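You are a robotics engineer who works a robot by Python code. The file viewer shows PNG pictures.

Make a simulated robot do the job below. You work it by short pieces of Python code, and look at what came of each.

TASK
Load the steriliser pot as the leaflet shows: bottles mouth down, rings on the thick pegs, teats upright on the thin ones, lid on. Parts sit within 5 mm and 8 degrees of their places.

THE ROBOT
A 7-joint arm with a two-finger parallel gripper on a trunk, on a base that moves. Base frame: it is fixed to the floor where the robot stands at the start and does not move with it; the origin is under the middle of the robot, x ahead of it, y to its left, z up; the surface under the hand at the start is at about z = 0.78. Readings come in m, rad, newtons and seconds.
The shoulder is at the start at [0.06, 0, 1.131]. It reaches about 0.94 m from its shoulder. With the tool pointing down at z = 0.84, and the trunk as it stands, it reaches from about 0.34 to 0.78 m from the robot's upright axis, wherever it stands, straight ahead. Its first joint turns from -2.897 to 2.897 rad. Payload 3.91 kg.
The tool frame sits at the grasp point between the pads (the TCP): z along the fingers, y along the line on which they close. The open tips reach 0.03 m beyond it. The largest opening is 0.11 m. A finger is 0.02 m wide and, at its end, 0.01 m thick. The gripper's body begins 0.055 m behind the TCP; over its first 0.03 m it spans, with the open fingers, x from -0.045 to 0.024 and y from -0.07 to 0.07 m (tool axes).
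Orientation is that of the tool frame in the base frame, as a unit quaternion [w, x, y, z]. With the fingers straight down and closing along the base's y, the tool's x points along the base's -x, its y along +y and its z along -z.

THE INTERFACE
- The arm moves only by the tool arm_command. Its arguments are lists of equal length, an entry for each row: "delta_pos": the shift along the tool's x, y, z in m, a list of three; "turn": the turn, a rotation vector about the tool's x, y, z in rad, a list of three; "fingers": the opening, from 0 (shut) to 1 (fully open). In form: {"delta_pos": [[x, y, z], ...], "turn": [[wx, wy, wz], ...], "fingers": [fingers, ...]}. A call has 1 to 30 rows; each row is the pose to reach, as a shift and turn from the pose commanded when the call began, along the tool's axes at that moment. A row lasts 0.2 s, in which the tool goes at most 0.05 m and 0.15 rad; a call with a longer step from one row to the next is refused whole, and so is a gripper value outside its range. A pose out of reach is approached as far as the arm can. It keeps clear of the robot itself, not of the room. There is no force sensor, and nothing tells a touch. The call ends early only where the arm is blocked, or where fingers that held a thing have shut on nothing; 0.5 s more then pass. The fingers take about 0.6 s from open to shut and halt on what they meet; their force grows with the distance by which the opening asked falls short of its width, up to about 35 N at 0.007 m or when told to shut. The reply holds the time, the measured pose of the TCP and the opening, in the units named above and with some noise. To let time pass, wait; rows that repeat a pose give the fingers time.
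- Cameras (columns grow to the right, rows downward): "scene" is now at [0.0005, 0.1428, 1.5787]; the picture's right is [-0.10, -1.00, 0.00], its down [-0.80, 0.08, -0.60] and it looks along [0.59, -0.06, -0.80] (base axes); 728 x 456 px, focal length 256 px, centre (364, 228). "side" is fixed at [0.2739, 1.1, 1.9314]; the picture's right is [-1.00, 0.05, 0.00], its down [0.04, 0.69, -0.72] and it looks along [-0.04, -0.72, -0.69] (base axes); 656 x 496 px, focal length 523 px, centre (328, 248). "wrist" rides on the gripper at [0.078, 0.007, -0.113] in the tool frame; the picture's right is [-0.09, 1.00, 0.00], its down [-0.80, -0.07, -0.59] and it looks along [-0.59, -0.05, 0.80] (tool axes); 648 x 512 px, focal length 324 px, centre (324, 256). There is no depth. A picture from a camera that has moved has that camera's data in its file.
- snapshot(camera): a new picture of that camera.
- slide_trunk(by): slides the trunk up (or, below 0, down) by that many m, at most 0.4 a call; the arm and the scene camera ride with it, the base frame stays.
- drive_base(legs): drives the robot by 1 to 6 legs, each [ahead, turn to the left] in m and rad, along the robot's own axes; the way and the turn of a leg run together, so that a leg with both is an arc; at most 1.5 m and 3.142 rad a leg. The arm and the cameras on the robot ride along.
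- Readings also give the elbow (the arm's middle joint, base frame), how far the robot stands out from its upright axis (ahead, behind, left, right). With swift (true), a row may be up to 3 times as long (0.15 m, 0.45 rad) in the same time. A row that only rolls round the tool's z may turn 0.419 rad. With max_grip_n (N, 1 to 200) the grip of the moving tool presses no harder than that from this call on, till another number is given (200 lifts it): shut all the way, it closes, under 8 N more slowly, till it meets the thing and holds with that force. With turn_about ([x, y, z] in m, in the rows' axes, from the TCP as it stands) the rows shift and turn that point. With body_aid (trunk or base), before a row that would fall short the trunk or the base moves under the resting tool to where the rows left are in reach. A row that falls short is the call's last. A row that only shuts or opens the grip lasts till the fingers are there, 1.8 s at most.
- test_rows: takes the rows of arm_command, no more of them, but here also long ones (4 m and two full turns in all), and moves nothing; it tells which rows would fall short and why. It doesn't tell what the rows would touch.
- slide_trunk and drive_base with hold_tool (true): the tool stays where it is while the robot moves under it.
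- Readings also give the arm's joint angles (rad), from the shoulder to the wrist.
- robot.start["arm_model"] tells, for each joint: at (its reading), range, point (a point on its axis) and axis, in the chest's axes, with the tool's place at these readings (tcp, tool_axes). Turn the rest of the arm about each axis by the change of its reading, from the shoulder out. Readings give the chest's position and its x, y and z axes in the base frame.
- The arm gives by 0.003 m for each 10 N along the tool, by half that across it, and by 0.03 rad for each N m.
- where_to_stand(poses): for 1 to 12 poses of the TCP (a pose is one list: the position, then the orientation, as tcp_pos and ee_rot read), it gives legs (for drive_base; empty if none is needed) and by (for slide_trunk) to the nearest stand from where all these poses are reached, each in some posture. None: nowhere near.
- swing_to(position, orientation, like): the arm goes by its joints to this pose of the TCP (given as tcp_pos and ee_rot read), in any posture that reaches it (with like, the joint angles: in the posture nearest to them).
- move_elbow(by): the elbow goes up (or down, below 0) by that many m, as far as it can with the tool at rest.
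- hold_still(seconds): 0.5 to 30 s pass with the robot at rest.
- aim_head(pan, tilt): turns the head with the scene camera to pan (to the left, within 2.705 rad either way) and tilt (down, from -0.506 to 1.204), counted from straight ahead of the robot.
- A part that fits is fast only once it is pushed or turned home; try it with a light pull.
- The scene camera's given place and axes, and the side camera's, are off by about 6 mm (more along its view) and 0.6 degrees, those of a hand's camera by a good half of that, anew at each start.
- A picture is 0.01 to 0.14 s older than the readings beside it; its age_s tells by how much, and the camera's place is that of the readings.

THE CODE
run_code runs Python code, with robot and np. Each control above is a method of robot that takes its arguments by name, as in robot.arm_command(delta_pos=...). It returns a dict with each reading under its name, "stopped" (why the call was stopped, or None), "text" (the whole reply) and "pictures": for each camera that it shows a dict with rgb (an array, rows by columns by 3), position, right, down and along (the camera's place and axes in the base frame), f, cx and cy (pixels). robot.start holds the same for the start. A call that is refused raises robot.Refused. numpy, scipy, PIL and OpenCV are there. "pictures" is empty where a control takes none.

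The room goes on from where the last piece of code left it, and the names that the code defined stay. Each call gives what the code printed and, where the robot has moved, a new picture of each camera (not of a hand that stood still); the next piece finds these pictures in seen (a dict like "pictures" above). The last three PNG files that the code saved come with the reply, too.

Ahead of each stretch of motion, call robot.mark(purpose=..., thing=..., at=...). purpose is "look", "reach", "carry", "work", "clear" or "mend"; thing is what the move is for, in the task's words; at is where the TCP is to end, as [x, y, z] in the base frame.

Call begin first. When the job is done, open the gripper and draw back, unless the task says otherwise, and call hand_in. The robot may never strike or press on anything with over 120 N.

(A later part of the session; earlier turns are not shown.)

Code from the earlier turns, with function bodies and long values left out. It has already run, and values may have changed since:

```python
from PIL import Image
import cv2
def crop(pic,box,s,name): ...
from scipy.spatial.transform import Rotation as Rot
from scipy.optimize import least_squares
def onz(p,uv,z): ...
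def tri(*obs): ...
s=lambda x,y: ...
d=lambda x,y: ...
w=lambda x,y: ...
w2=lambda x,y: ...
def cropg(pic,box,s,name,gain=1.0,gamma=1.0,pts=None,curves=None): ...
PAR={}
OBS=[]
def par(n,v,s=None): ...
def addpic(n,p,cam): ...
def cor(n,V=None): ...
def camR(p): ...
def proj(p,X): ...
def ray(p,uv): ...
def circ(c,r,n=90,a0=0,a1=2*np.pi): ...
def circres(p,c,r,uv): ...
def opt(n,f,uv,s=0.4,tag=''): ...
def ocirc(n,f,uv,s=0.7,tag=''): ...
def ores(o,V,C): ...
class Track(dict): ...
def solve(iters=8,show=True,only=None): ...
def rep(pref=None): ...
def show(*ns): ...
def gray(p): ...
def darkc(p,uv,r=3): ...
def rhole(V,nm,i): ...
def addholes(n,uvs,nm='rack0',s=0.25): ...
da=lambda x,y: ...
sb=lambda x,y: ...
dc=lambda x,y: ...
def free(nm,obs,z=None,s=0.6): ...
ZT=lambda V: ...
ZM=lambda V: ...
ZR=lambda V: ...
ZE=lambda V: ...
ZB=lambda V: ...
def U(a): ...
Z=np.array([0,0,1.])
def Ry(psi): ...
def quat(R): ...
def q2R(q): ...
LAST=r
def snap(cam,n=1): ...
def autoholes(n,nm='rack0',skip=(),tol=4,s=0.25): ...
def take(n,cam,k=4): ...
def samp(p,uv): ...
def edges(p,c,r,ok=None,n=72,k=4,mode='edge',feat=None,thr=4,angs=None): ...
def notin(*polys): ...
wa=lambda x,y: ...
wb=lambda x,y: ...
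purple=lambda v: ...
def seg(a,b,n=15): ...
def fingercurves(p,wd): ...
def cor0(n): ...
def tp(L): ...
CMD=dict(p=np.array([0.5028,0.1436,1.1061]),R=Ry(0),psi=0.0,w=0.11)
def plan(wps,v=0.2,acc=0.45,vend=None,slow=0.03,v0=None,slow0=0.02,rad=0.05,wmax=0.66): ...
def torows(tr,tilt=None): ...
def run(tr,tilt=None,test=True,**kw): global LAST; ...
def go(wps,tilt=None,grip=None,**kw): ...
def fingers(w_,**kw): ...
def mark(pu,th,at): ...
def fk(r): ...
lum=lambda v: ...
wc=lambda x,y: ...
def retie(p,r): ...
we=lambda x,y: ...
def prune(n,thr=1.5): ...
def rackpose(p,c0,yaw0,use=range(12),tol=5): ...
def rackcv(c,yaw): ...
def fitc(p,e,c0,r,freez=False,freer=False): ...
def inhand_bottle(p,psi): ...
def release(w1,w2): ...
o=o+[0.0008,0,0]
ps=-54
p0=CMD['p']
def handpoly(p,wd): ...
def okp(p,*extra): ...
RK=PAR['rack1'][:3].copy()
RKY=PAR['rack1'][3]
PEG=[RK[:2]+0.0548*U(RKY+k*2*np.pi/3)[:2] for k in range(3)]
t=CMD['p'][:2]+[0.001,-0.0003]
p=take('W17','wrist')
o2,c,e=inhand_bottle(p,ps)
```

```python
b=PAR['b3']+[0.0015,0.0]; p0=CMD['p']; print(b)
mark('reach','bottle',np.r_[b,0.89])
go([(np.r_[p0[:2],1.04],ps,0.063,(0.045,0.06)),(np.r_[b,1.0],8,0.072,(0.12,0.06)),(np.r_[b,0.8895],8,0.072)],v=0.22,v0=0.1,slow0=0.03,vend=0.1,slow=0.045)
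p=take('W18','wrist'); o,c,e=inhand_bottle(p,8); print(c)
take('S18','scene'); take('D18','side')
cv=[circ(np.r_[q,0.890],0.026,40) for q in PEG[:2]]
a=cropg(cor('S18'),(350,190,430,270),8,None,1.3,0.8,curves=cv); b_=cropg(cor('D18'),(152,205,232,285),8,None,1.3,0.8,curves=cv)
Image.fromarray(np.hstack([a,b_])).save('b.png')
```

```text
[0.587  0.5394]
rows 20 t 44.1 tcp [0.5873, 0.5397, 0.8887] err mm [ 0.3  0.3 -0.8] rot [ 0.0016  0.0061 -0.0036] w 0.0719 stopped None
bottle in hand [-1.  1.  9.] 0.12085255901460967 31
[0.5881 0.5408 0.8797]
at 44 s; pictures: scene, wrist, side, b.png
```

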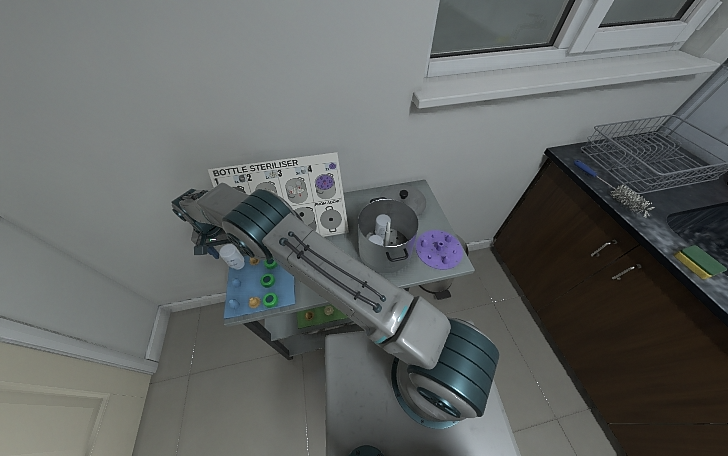

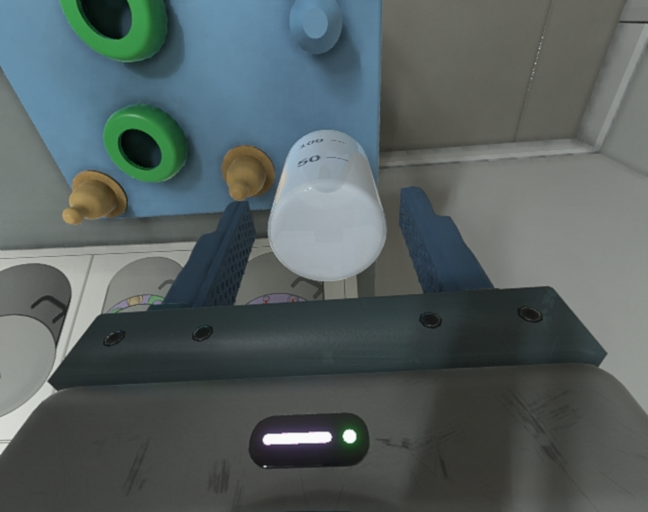

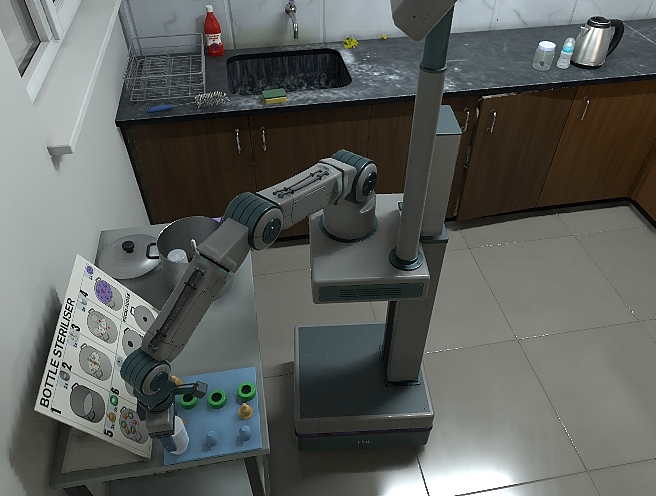

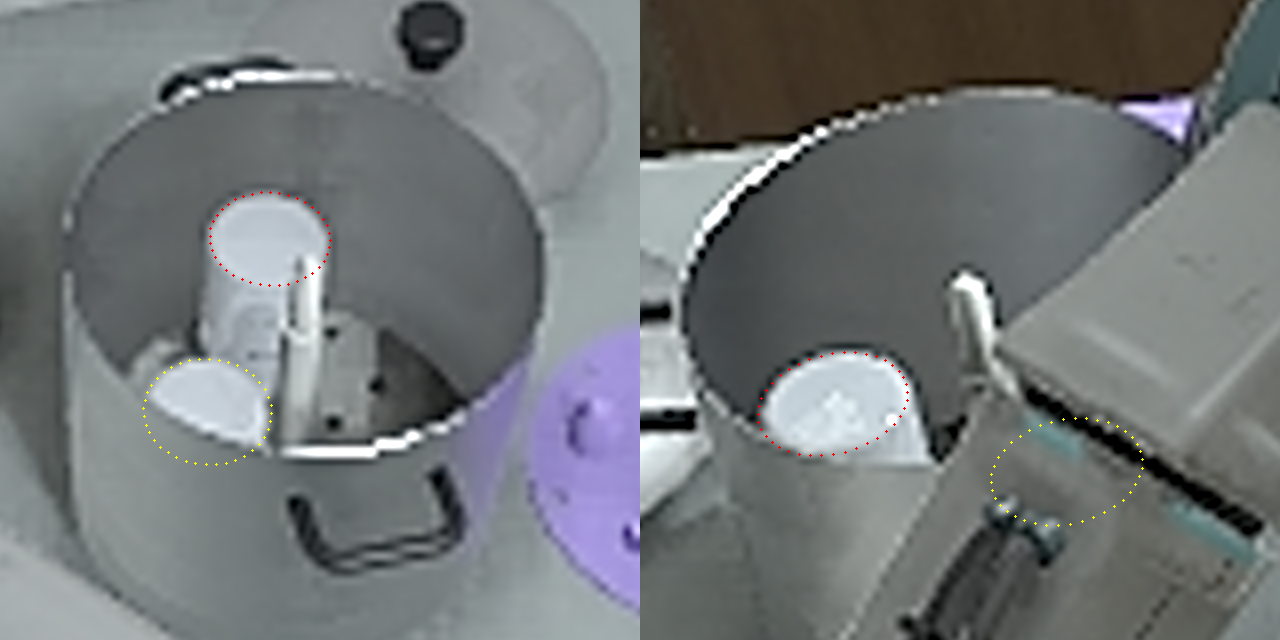

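```python
fingers(0.0,max_grip_n=20); ZG=LAST['tcp_pos'][2]
p=take('W19','wrist'); o,c,e=inhand_bottle(p,8); o=o+[0.0005,0,0]
ps=66; t=PEG[2]+[0,0.001]-(Ry(ps)@o)[:2]; p0=CMD['p']; print(t)
mark('carry','bottle',np.r_[t,0.899])
go([(np.r_[p0[:2],1.075],8,0,(0.125,0.14)),(np.r_[t,1.11],ps,0,(0.08,0.05)),(np.r_[t,0.953],ps,0)],v=0.22,v0=0.1,slow0=0.03,vend=0.12,slow=0.11)
p=take('W20','wrist')
o2,c,e=inhand_bottle(p,ps); print(c,PEG[2])
cropg(p,(100,0,560,310),2.5,'b.png',1.1,0.8,curves=rackcv(RK,RKY)+[circ(c,0.0257),circ(c-Z*0.072,0.0257),circ(PAR['tray0'][:3],PAR['trayR'][0])])
```

```text
rows 1 t 45.4 tcp [0.5871, 0.5401, 0.8893] err mm [ 0.1  0.7 -0.2] rot [-0.0001  0.002   0.0046] w 0.0509 stopped None
bottle in hand [-0.8 -0.1  9. ] 0.0840426880962229 31
[ 0.5742 -0.032 ]
rows 24 t 50.6 tcp [0.575, -0.0316, 0.9536] err mm [0.8 0.4 0.6] rot [ 0.0044  0.0005 -0.0014] w 0.0507 stopped None
bottle in hand [-0.7 -0.1  9. ] 0.2305869424748136 31
[ 0.5754 -0.031   0.9446] [ 0.5744 -0.0328]
at 51 s; pictures: scene, wrist, side, b.png
```

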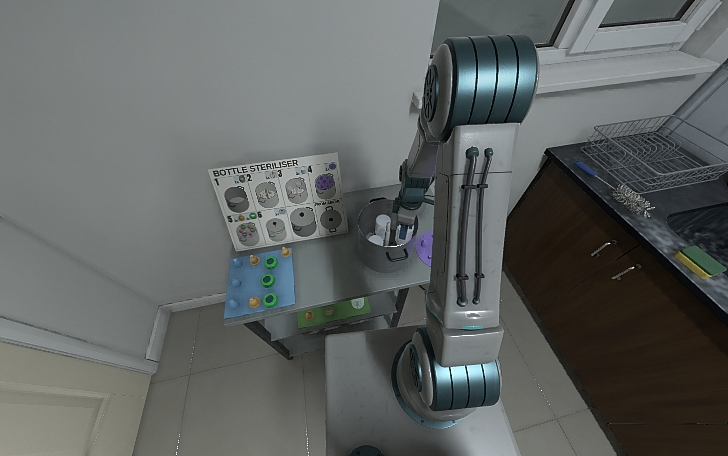

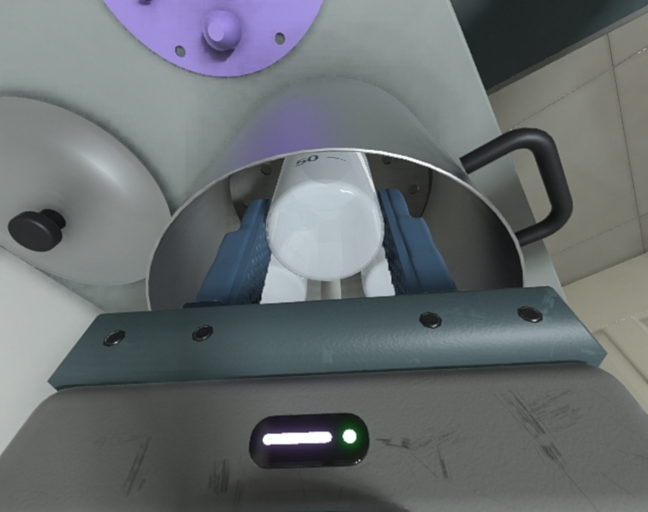

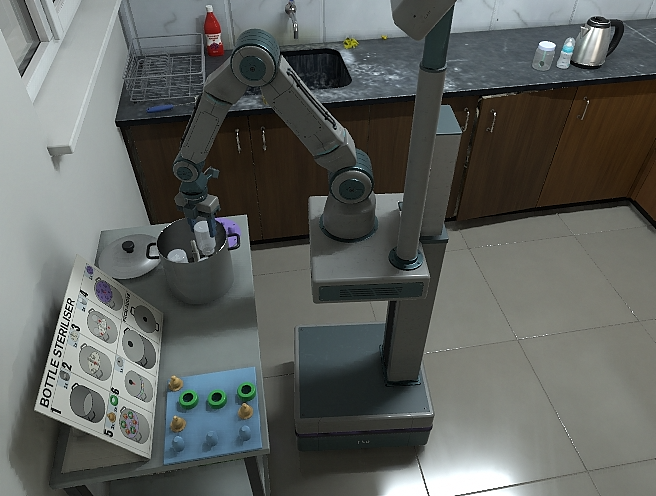

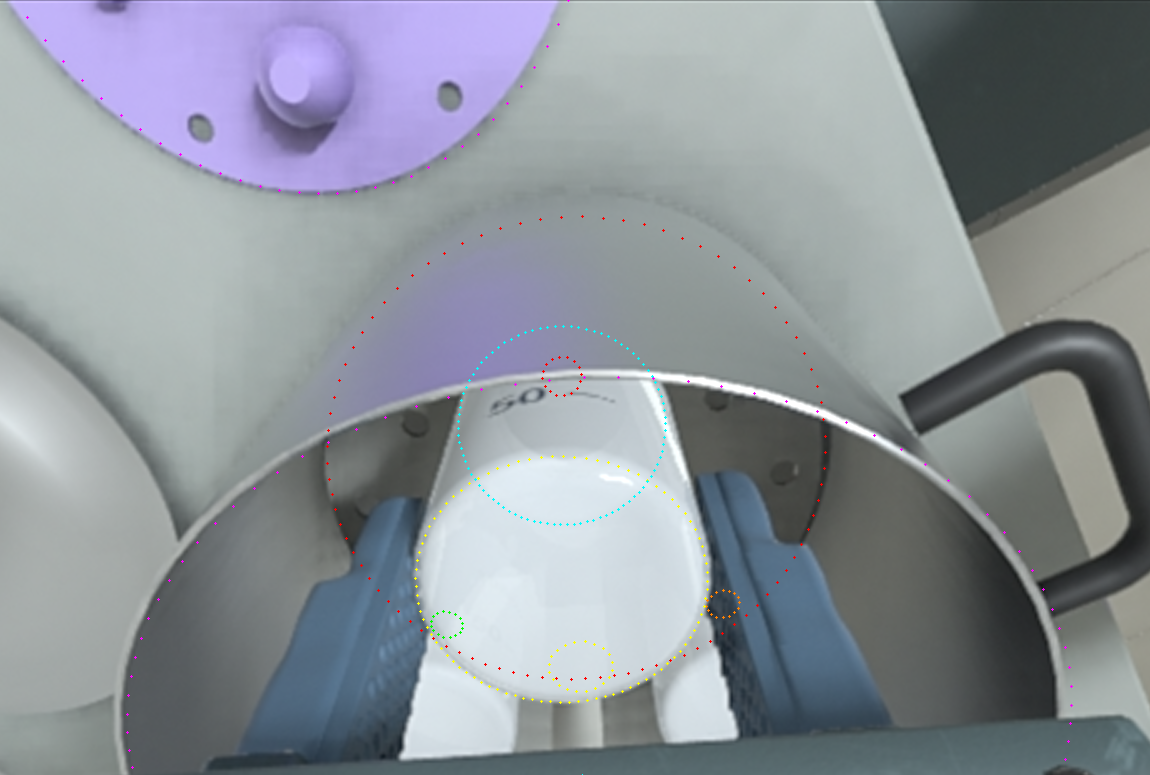

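```python
p=cor('W20'); e=edges(p,PAR['pot']+[0.0012,-0.0007,0],PAR['potr'][0],okp(p,[(280,130),(370,130),(370,170),(280,170)]),mode='ridge',k=4,thr=3,n=90)
ocirc('W20',lambda V:(V['pot'],V['potr'][0]),e,0.7,'rim')
e=edges(p,PAR['tray0'][:3],PAR['trayR'][0],feat=purple,k=4); ocirc('W20',lambda V:(V['tray0'][:3],V['trayR'][0]),e,0.7,'trayR')
p=cor('W5'); e=edges(p,PAR['tray0'][:3],PAR['trayR'][0],lambda q:q[0]<188,feat=purple,k=4); ocirc('W5',lambda V:(V['tray0'][:3],V['trayR'][0]),e,0.7,'trayR')
solve(4,False); show('c_wrist','pot','potr','rack1','tray0','trayR','hubh','zt','p_W15','p_W20')
RK=PAR['rack1'][:3].copy(); RKY=PAR['rack1'][3]; PEG=[RK[:2]+0.0548*U(RKY+k*2*np.pi/3)[:2] for k in range(3)]
o2,c,e=inhand_bottle(cor('W20'),ps); print(c,PEG[2])
t=CMD['p'][:2]+[0,-0.0005]
go([(np.r_[t,0.8988],ps,0)],v=0.08,vend=0.03,slow=0.01)
p=take('W21','wrist'); o2,c,e=inhand_bottle(p,ps); print(c,PEG[2])
assert abs(LAST['tcp_pos'][2]-0.8988)<0.003 and abs(o2[0]+0.0008)<0.0015
mark('clear','bottle',CMD['p'])
fingers(0.063)
p=take('W22','wrist'); o2,c,e=inhand_bottle(p,ps); print(c,PEG[2])
T0=PAR['tray0'][:3]
def traycv(c,yaw):
    cv=[circ(c,PAR['trayR'][0]),circ(c+Z*PAR['hubh'][0],0.0115,24),circ(c+Z*PAR['hubh'][0],0.006,16)]
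    for k in range(3):
        cc=c+0.055*U(yaw+k*2*np.pi/3); cv+=[np.vstack([circ(cc,0.005,12),circ(cc+Z*0.015,0.0025,8)])]
        cc=c+0.055*U(yaw+np.pi/3+k*2*np.pi/3); cv+=[np.vstack([circ(cc,0.012,20),circ(cc+Z*0.03,0.0055,12)])]
    return cv
cropg(cor('W5'),(75,25,225,200),6,'a.png',curves=traycv(T0,np.radians(7)))
```

```text
c_wrist [ 0.0007 -0.0006  0.0023  0.0018 -0.0077 -0.0002] +- [0.0003 0.0003 0.0008 0.0013 0.0012 0.0013]
pot [0.5972 0.0201 0.9483] +- [0.0003 0.0002 0.0007]
potr [0.0953 0.0959] +- [0.0002 0.0009]
rack1 [0.5973 0.0173 0.7962 0.1032] +- [0.0004 0.0003 0.0009 0.0018]
tray0 [ 0.5804 -0.1783  0.7806  0.    ] +- [0.0006 0.0007 0.0011 0.3   ]
trayR [0.0853] +- [0.0003]
hubh [0.0303] +- [0.0006]
zt [0.7803] +- [0.0017]
p_W15 [ 0.0005  0.0004  0.0003 -0.0003  0.     -0.0002] +- [0.0003 0.0003 0.0003 0.001  0.001  0.001 ]
p_W20 [ 0.0005  0.     -0.0004  0.0004  0.0009  0.0002] +- [0.0003 0.0003 0.0003 0.0011 0.0011 0.001 ]
bottle in hand [-0.7  0.6  9. ] 0.20553181100508638 30
[ 0.5747 -0.0307  0.9446] [ 0.5749 -0.0327]
rows 6 t 52.2 tcp [0.574, -0.0336, 0.8995] err mm [-0.2 -1.1  0.7] rot [ 0.0044  0.0005 -0.0014] w 0.0507 stopped None
bottle in hand [-0.6  0.4  9. ] 0.505516789098495 31
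[ 0.5739 -0.0329  0.8905] [ 0.5749 -0.0327]
rows 1 t 52.7 tcp [0.5741, -0.0336, 0.8994] err mm [-0.1 -1.1  0.6] rot [ 0.0044  0.0005 -0.0014] w 0.0628 stopped None
bottle in hand [0.2 0.8 9. ] 0.40203336112426064 29
[ 0.5733 -0.0335  0.8904] [ 0.5749 -0.0327]
at 53 s; pictures: scene, wrist, side, a.png
```

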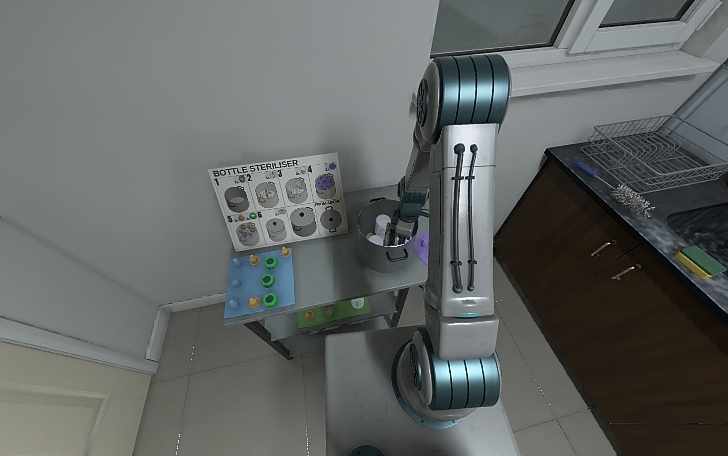

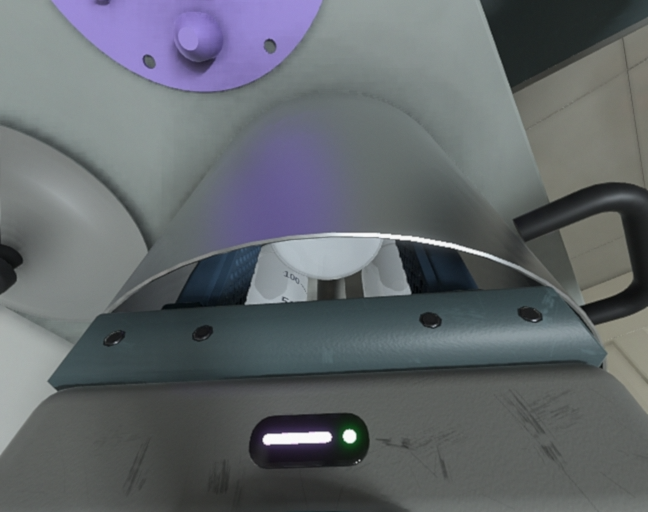

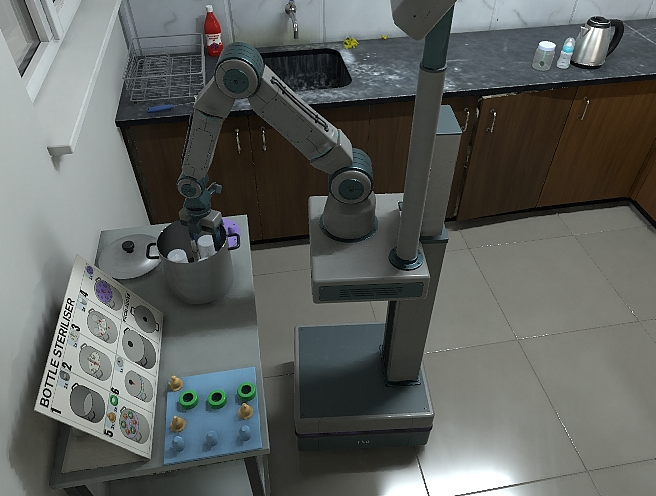

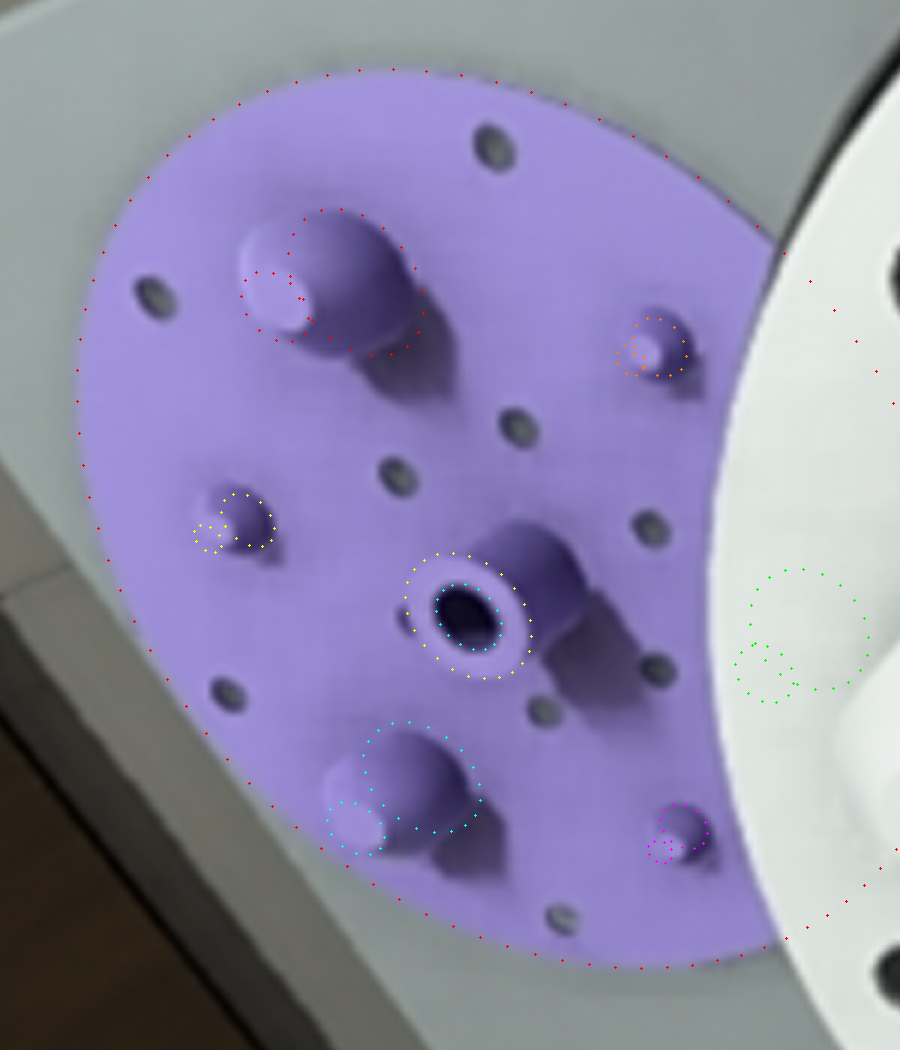

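```python
b=PAR['tray0'][:2]; p0=CMD['p']
mark('reach','purple tray',np.r_[b,0.819])
go([(np.r_[p0[:2],1.025],66,0.063,(0.035,0.04)),(np.r_[b,1.025],40,0.045,(0.045,0.06)),(np.r_[b,0.855],40,0.045)],v=0.2,v0=0.1,slow0=0.03)
p=take('W23','wrist'); take('S23','scene'); take('D23','side')
cropg(p,(170,0,480,300),3.3,'a.png',curves=traycv(PAR['tray0'][:3],np.radians(7.5)))
cv=[circ(np.r_[q,0.890],0.026,40) for q in PEG]+[circ(RK+Z*PAR['post'][1],0.003,10)]
a=cropg(cor('S23'),(350,190,430,270),8,None,1.3,0.8,curves=cv); b_=cropg(cor('D23'),(152,205,232,285),8,None,1.3,0.8,curves=cv)
Image.fromarray(np.hstack([a,b_])).save('b.png')
```

```text
rows 14 t 56.1 tcp [0.5818, -0.1798, 0.8561] err mm [ 1.4 -1.5  1.1] rot [-0.0007  0.0019  0.0061] w 0.0446 stopped None
at 56 s; pictures: scene, wrist, side, a.png, b.png
```

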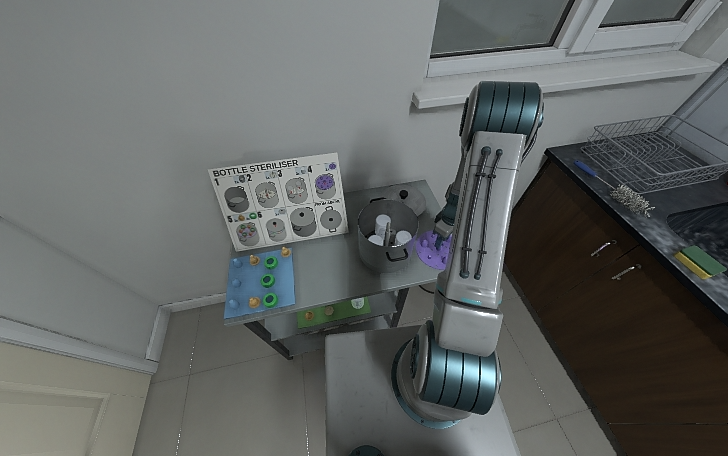

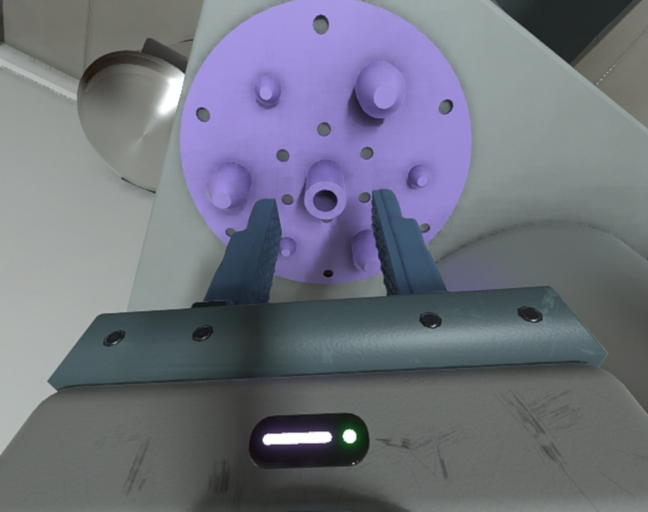

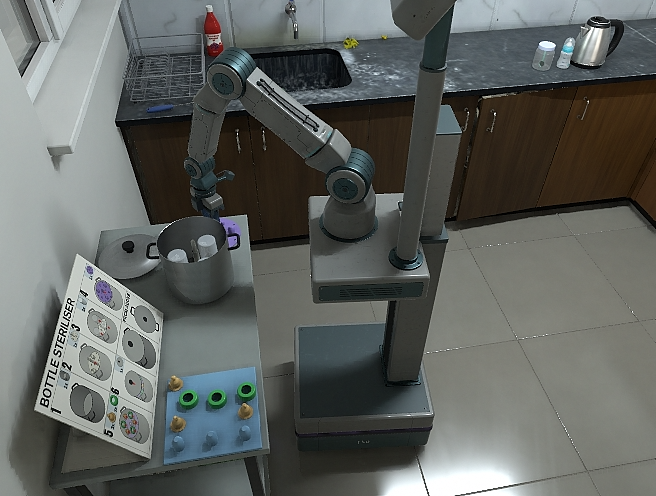

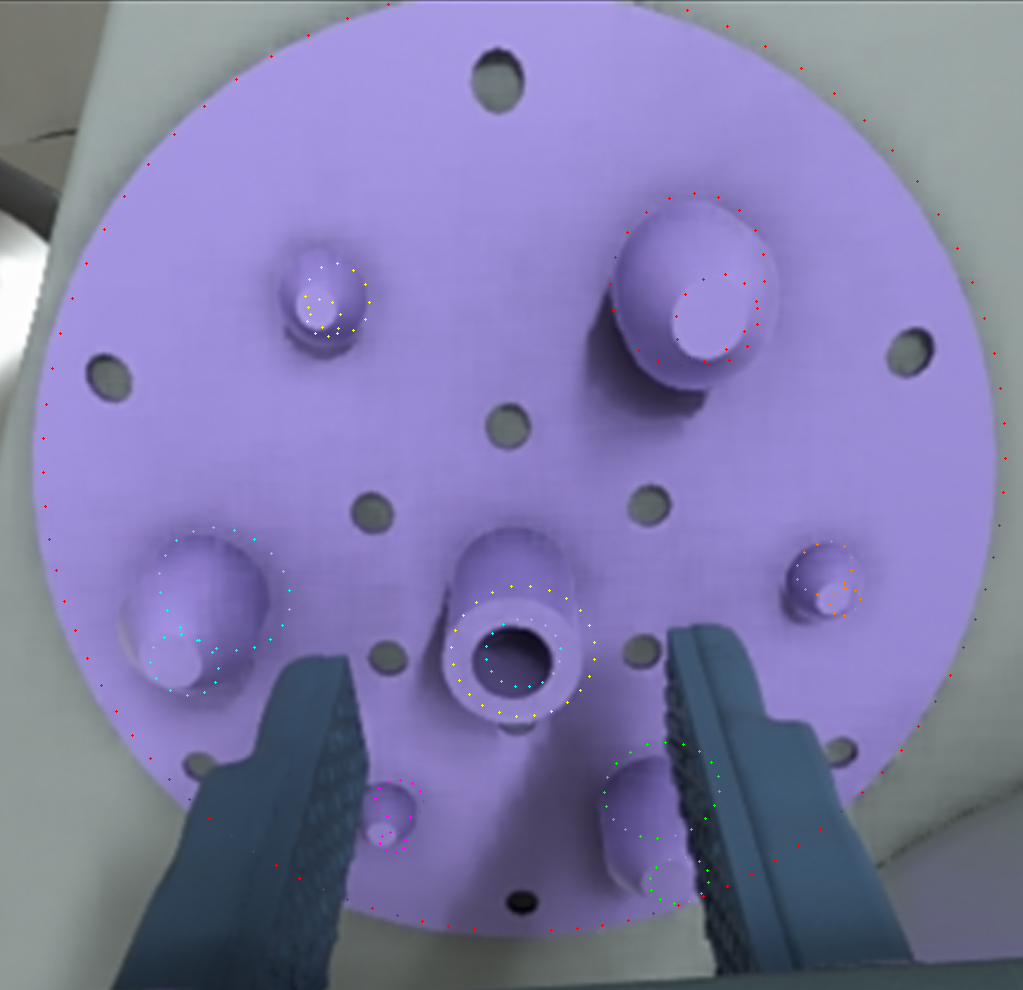

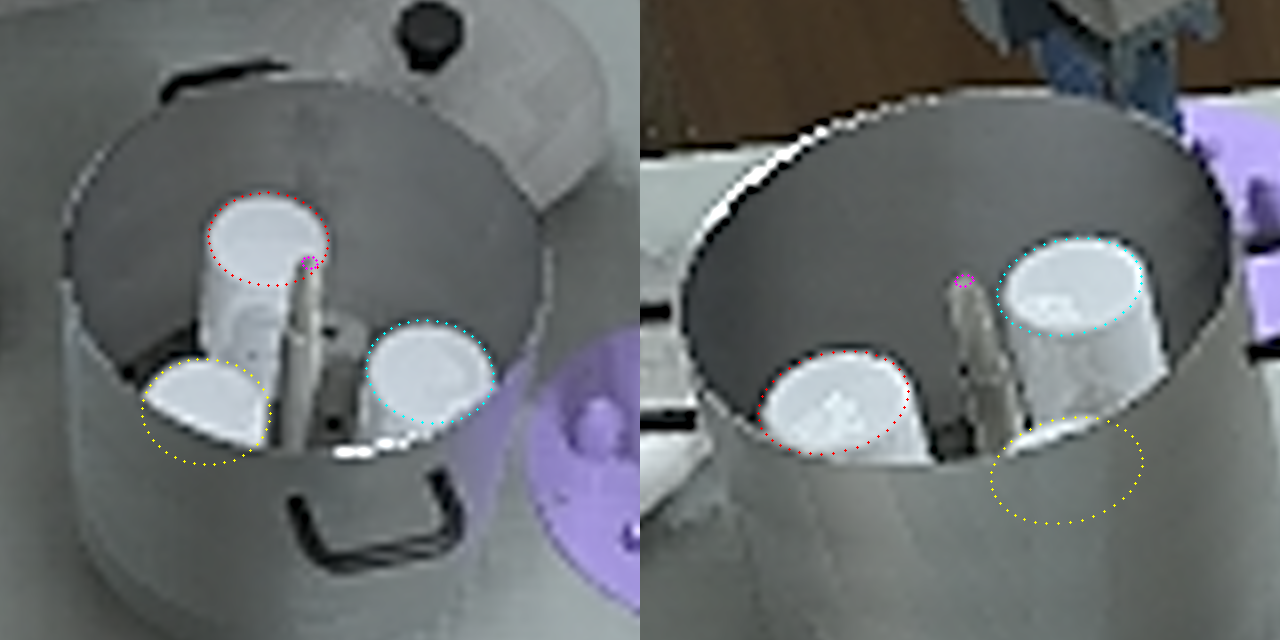

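```python
PAR['tray0'][3]=np.radians(7.5); par('thr',[0.074,0.027]); par('thin',[0.058,0.014]); par('thick',[0.055,0.028])
def thole(V,nm,k,a): t=V[nm]; return t[:3]+V['thr'][k]*U(t[3]+np.radians(a))
def tpeg(V,nm,a):
    t=V[nm]; q=V['thin'] if a%120==0 else V['thick']; return t[:3]+q[0]*U(t[3]+np.radians(a))+Z*q[1]
def addtray(n,nm,tf,holes,pegs,hub=None):
    for k,a,x,y in holes: opt(n,lambda V,k=k,a=a:thole(V,nm,k,a),tf(x,y),0.4,'th')
    for a,x,y in pegs: opt(n,lambda V,a=a:tpeg(V,nm,a),tf(x,y),0.5,'tp')
    if hub: opt(n,lambda V:V[nm][:3]+Z*V['hubh'][0],tf(*hub),0.4,'hub')
addtray('W23','tray0',lambda x,y:(170+x/3.3,y/3.3),[(0,210,498,81),(0,150,910,353),(0,270,109,378),(0,30,522,902),(1,210,508,426),(1,150,650,505),(1,270,372,513),(1,90,642,651),(1,330,388,658)],[(180,711,318),(240,317,308),(120,832,599),(0,381,834),(300,170,660)],(512,662))
addtray('W5','tray0',lambda x,y:(75+x/6,25+y/6),[(0,210,155,298),(0,150,494,148),(0,270,228,695),(0,330,562,919),(1,210,397,477),(1,150,519,428),(1,90,650,529),(1,330,545,712)],[(180,281,299),(120,647,353),(300,357,827)],(467,618))
addtray('W20','tray0',lambda x,y:(100+x/2.5,y/2.5),[(0,30,201,128),(0,90,450,96)],[(60,289,77)])
for o in OBS:
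    if o['tag']=='trayR': o['s']=2.0
solve(4); show('c_wrist','pot','rack1','tray0','trayR','hubh','thr','thin','thick','zt','p_W23'); print(np.degrees(PAR['tray0'][3]))
```

```text
W0/holes 0.09; D0/holes 0.08; S0/holes 0.07; S0/tc1 0.61; D0/tc1 0.36; S0/tc3 0.62; D0/tc3 0.51; S0/mc1 0.24; D0/mc1 0.10; W0/mc1 0.05; S0/mc2 0.45; D0/mc2 0.23; S0/mc3 0.63; D0/mc3 0.42; S0/ring1 0.39; D0/ring1 0.10; W0/ring1 0.07; S0/ring2 0.32; D0/ring2 0.23; W0/ring2 0.26; S0/ring3 0.33; D0/ring3 0.12; W0/ring3 0.08; S0/teat1 0.37; W0/teat1 0.11; S0/teat2 0.01; W0/teat2 0.20; S0/teat3 0.42; D0/teat3 0.10; S0/knob 0.21; D0/knob 0.21; D0/rim 0.35; S0/rim 0.27; W0/rim 0.76; W0/post 0.51; D0/post 0.26; D0/b1 0.35; D0/b2 0.32; D0/b3 0.23; S0/b1 0.59; S0/b2 0.68; S0/b3 0.90; S0/trayR 0.43; W0/trayR 0.34; D0/trayR 0.42; S0/hub 0.21; W0/hub 0.30; D0/lid 0.33; S0/lid 0.30; D0/potb 0.32; S0/potb 0.22; W0/potb 0.51; W1/holes 0.08; S1/holes 0.08; W1/rim 0.17; W1/hub 0.59; W1/mc3 0.28; W1/teat 0.14; W1/ring 0.14; W1/trayR 0.27; F/fing 0.76; W2/holes 0.12; W2/rackR 0.16; W2/peg 0.32; W2/post 0.19; W2/mc3 0.36; W2/teat 0.16; W3/holes 0.10; W15/rim 0.67; W10/holes 0.18; W11/holes 0.22; W7/holes 0.09; W15/holes 0.17; W20/rim 0.45; W20/trayR 0.27; W5/trayR 0.29; W23/th 0.09; W23/tp 0.18; W23/hub 0.22; W5/th 0.15; W5/tp 0.33; W5/hub 0.02; W20/th 0.15; W20/tp 0.38
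c_wrist [ 0.0007 -0.0008  0.0025  0.0009 -0.0071 -0.0022] +- [0.0002 0.0003 0.0008 0.0012 0.0011 0.0011]
pot [0.5975 0.0201 0.9484] +- [0.0003 0.0002 0.0007]
rack1 [0.5974 0.0172 0.7962 0.1054] +- [0.0004 0.0003 0.0009 0.0017]
tray0 [ 0.5813 -0.1789  0.7807  0.1201] +- [0.0004 0.0004 0.0009 0.0018]
trayR [0.0855] +- [0.0003]
hubh [0.0308] +- [0.0004]
thr [0.0753 0.0281] +- [0.0002 0.0001]
thin [0.056  0.0097] +- [0.0002 0.0004]
thick [0.0561 0.0273] +- [0.0002 0.0004]
zt [0.7801] +- [0.0017]
p_W23 [ 0.0006 -0.0005  0.0001  0.0007  0.001   0.0005] +- [0.0003 0.0003 0.0004 0.0011 0.0011 0.0011]
6.880393445325807
at 56 s; pictures: none, as the robot has not moved
```

```python
go([(np.r_[0.5807,-0.1780,0.816],40,0.045)],v=0.1)
fingers(0.0,max_grip_n=30); ZG=LAST['tcp_pos'][2]
p=take('W24','wrist')
def blobc(p,uv,r,feat):
    g=feat(p['rgbf']); uv=np.array(uv,float)
    for i in range(5):
        x0,y0=int(uv[0]-r-2),int(uv[1]-r-2); n=int(2*r+6)
        if x0<0 or y0<0 or x0+n>g.shape[1] or y0+n>g.shape[0]: return None
        a=g[y0:y0+n,x0:x0+n]; Y,X=np.mgrid[y0:y0+n,x0:x0+n]+0.5
        D=np.hypot(X-uv[0],Y-uv[1]); rg=a[(D>r)&(D<r+1.6)]; bg=np.median(rg); lo=np.percentile(a[D<=r],10)
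        wt=np.clip((bg-a)/(bg-lo+1e-6)-0.35,0,0.3)*(D<=r)
        if wt.sum()<=0 or bg-lo<0.4*bg: return None
        uv=np.array([(wt*X).sum(),(wt*Y).sum()])/wt.sum()
    if rg.min()<(bg+lo)/2: return None
    return uv
def traypose(p,c0,yaw0,tol=5,tiltw=0.0):
    L=np.array([PAR['thr'][k]*U(np.radians(a)) for k in(0,1) for a in range(30,360,60)]); x=np.r_[c0,0,0,yaw0]
    mod=lambda x:x[:3]+(Rot.from_rotvec([x[3],x[4],0])*Rot.from_rotvec([0,0,x[5]])).apply(L)
    X=mod(x); q=proj(p,X); I=[];UV=[]; ok=okp(p)
    for i in range(12):
        if not ok(q[i]): continue
        u=blobc(p,q[i],max(2.3,0.0052*p['f']/((X[i]-p['position'])@p['along'])),purple)
        if u is not None and np.linalg.norm(u-q[i])<tol: I.append(i);UV.append(u)
    r=least_squares(lambda x:np.r_[(proj(p,mod(x))[I]-UV).ravel(),x[3:5]*tiltw],x,loss='soft_l1',f_scale=0.2,x_scale=[.001]*3+[.01]*3)
    print('used',I,'rms',np.sqrt(np.mean(r.fun**2)).round(2),'pose',r.x[:5],np.degrees(r.x[5]).round(1)); return r.x
x=traypose(p,PAR['tray0'][:3],PAR['tray0'][3]); print(x[:3]-p['tcp'])
def traycv(c,yaw):
    cv=[circ(c,PAR['trayR'][0]),circ(c+Z*PAR['hubh'][0],0.011,24),circ(c+Z*PAR['hubh'][0],0.0065,16)]
    for k in range(3):
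        cc=c+0.056*U(yaw+k*2*np.pi/3); cv+=[circ(cc+Z*0.0097,0.0027,8)]
        cc=c+0.056*U(yaw+np.pi/3+k*2*np.pi/3); cv+=[circ(cc+Z*0.0273,0.005,12)]
    return cv
cropg(p,(140,0,510,310),3,'a.png',curves=traycv(x[:3],x[5]))
```

```text
rows 4 t 57.2 tcp [0.5792, -0.1782, 0.8175] err mm [-1.5 -0.2  1.5] rot [0.0012 0.0026 0.0061] w 0.0446 stopped None
rows 1 t 58.3 tcp [0.5793, -0.1782, 0.818] err mm [-1.4 -0.2  2. ] rot [-0.0032  0.0031 -0.0002] w 0.0212 stopped None
used [1, 4, 5, 8, 9, 10] rms 0.11 pose [ 0.5794 -0.1779  0.7817  0.0003 -0.004 ] 6.8
[ 0.0001  0.0003 -0.0363]
at 58 s; pictures: scene, wrist, side, a.png
```

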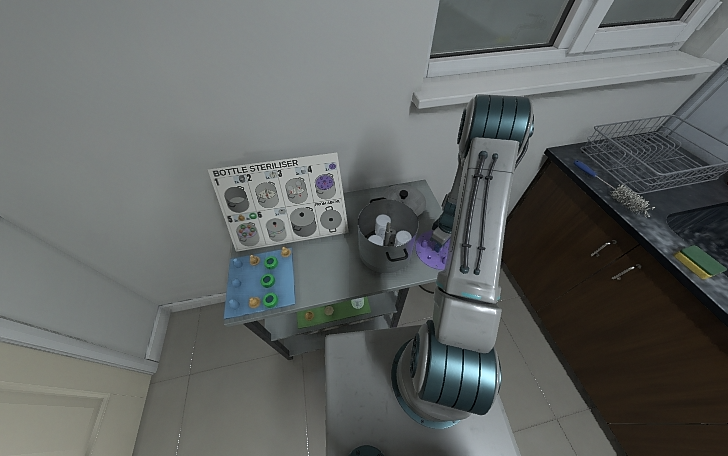

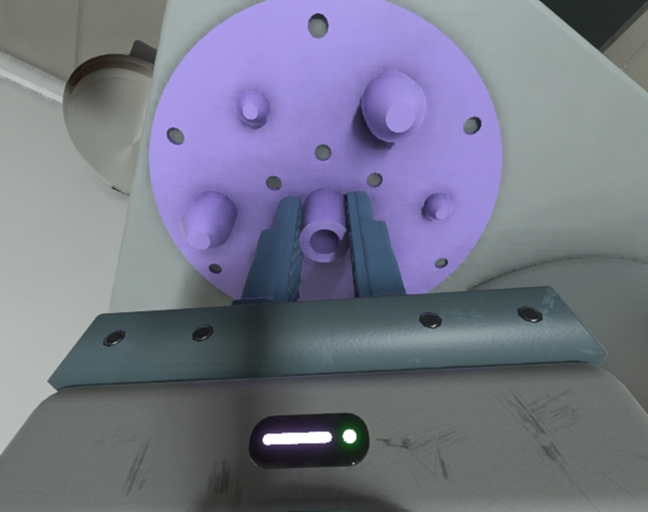

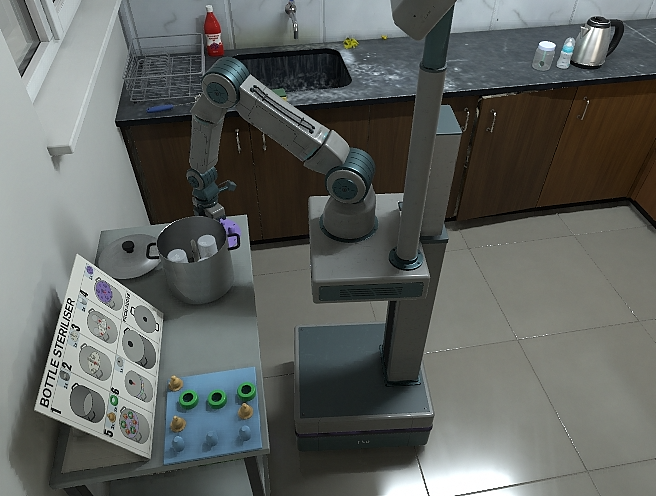

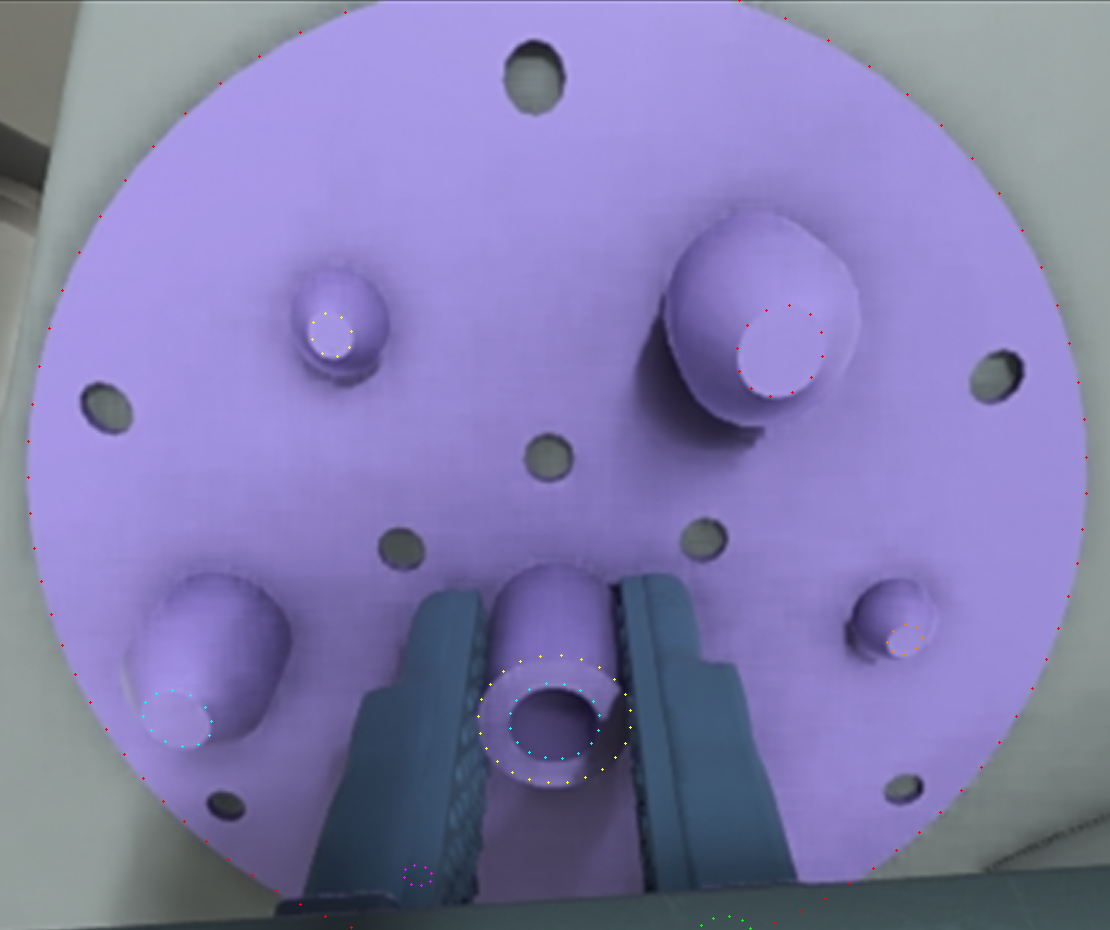

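```python
RK=PAR['rack1'][:3].copy(); offT=x[:3]-p['tcp']
t=RK[:2]-offT[:2]; p0=CMD['p']; ps=39.4
mark('carry','purple tray',np.r_[t,0.939])
go([(np.r_[p0[:2],1.025],40,0,(0.04,0.05)),(np.r_[t,1.025],ps,0,(0.06,0.025)),(np.r_[t,0.987],ps,0)],v=0.17,v0=0.08,vend=0.06,slow=0.02)
p=take('W25','wrist')
x=traypose(p,p['tcp']+offT,np.radians(6.2)); print(x[:3]-p['tcp'],x[:2]-RK[:2])
cropg(p,(110,0,540,310),2.5,'a.png',curves=traycv(x[:3],x[5])+[circ(PAR['pot'],PAR['potr'][0],160)])
```

```text
rows 16 t 62.0 tcp [0.5971, 0.0159, 0.9878] err mm [-0.2 -1.   0.8] rot [ 0.0056  0.002  -0.0005] w 0.0212 stopped None
used [1, 2, 3, 4, 5, 8, 9, 10] rms 0.14 pose [ 0.5971  0.0165  0.9512  0.0067 -0.0003] 6.3
[ 0.      0.0006 -0.0366] [-0.0003 -0.0007]
at 62 s; pictures: scene, wrist, side, a.png
```

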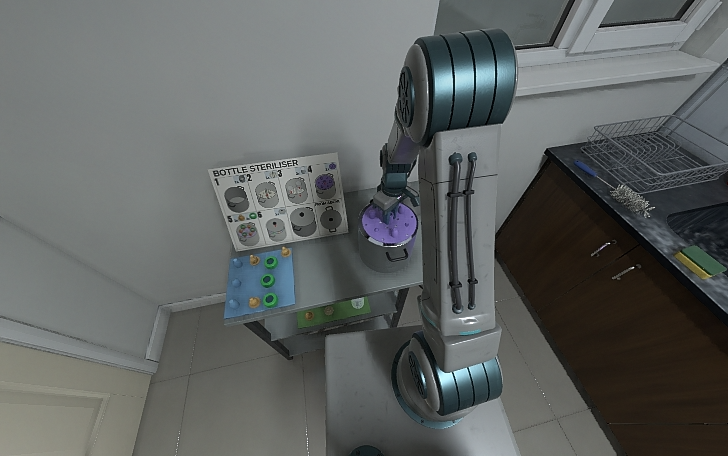

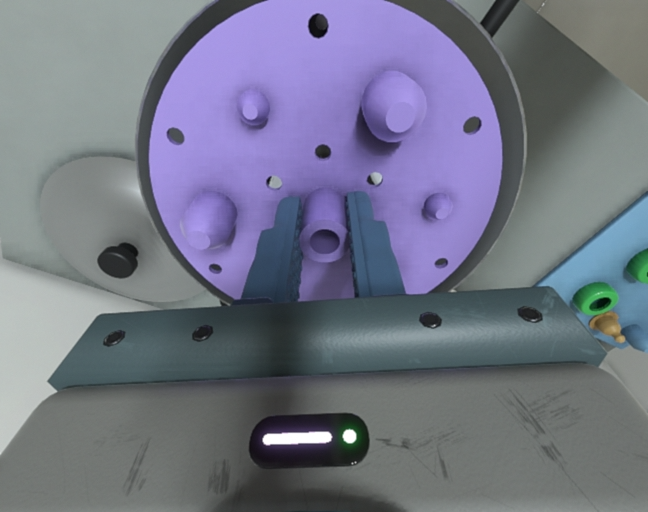

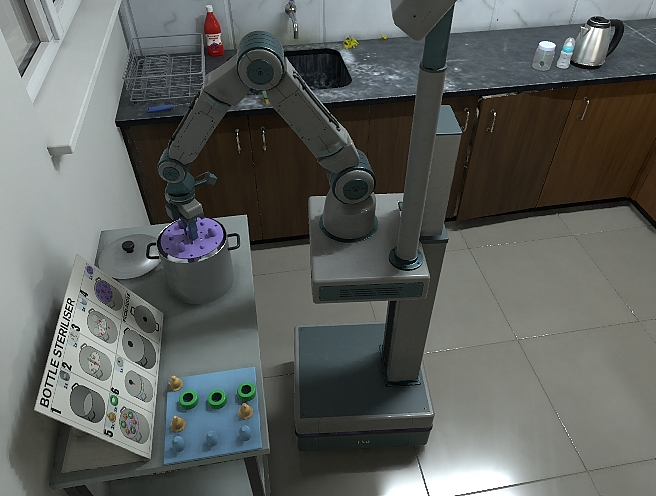

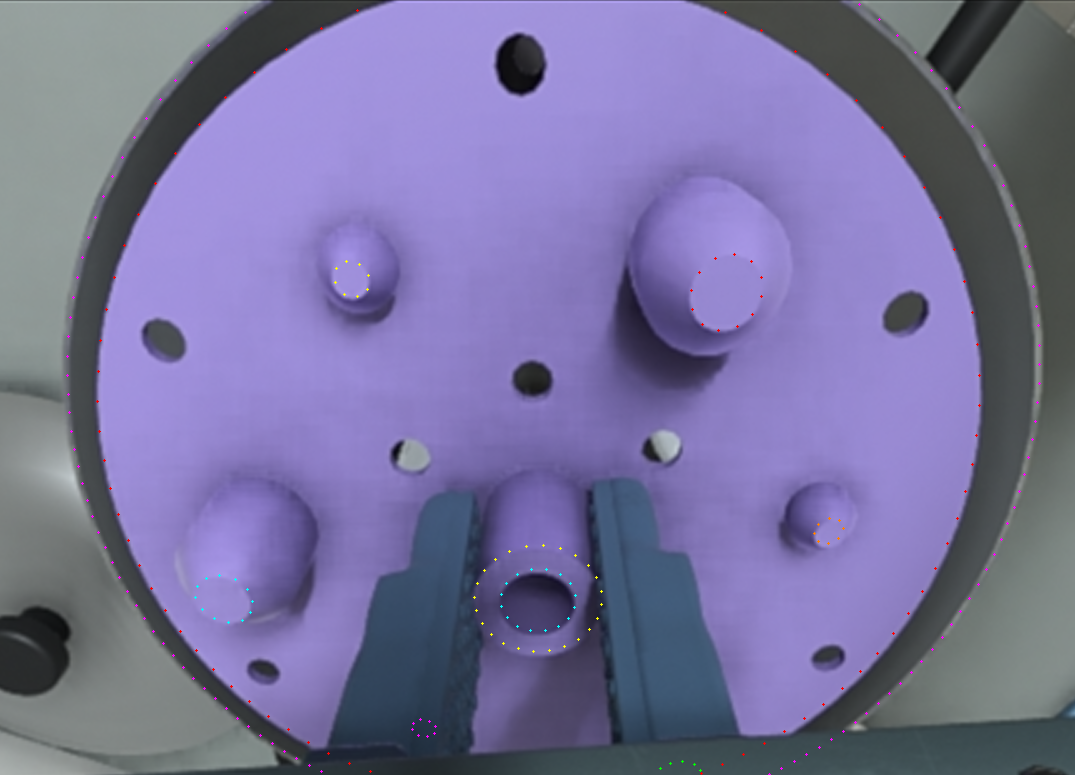

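```python
t=CMD['p'][:2]+[0.0003,0.0012]
go([(np.r_[t,0.970],ps,0)],v=0.03)
p=take('W26','wrist'); x=traypose(p,p['tcp']+offT,np.radians(6.2)); print(x[:3]-p['tcp'],x[:2]-RK[:2])
assert LAST['tcp_pos'][2]<0.9725 and (x[2]-p['tcp'][2])<-0.035
go([(np.r_[t,0.9385],ps,0)],v=0.05,vend=0.02,slow=0.006)
p=take('W27','wrist'); x=traypose(p,p['tcp']+offT,np.radians(6.2)); print(x[:3]-p['tcp'],x[:2]-RK[:2])
cropg(p,(110,0,540,310),2.5,'a.png',curves=traycv(x[:3],x[5])+[circ(PAR['pot'],PAR['potr'][0],160),circ(RK+Z*PAR['post'][1],0.003,10)])
```

```text
rows 4 t 63.2 tcp [0.5958, 0.0168, 0.9702] err mm [-1.8 -1.3  0.2] rot [ 0.0038  0.0013 -0.0005] w 0.0212 stopped None
used [1, 2, 3, 4, 5, 8, 9, 10] rms 0.12 pose [ 0.5958  0.0174  0.9336  0.0049 -0.0008] 6.3
[ 0.      0.0006 -0.0366] [-0.0016  0.0002]
rows 5 t 64.5 tcp [0.5971, 0.0174, 0.9395] err mm [-0.5 -0.7  1. ] rot [ 0.005   0.0039 -0.0005] w 0.0212 stopped None
used [1, 2, 3, 4, 5, 8, 9, 10] rms 0.18 pose [0.597  0.018  0.903  0.004  0.0043] 6.4
[-0.0001  0.0006 -0.0365] [-0.0004  0.0008]
at 65 s; pictures: scene, wrist, side, a.png
```

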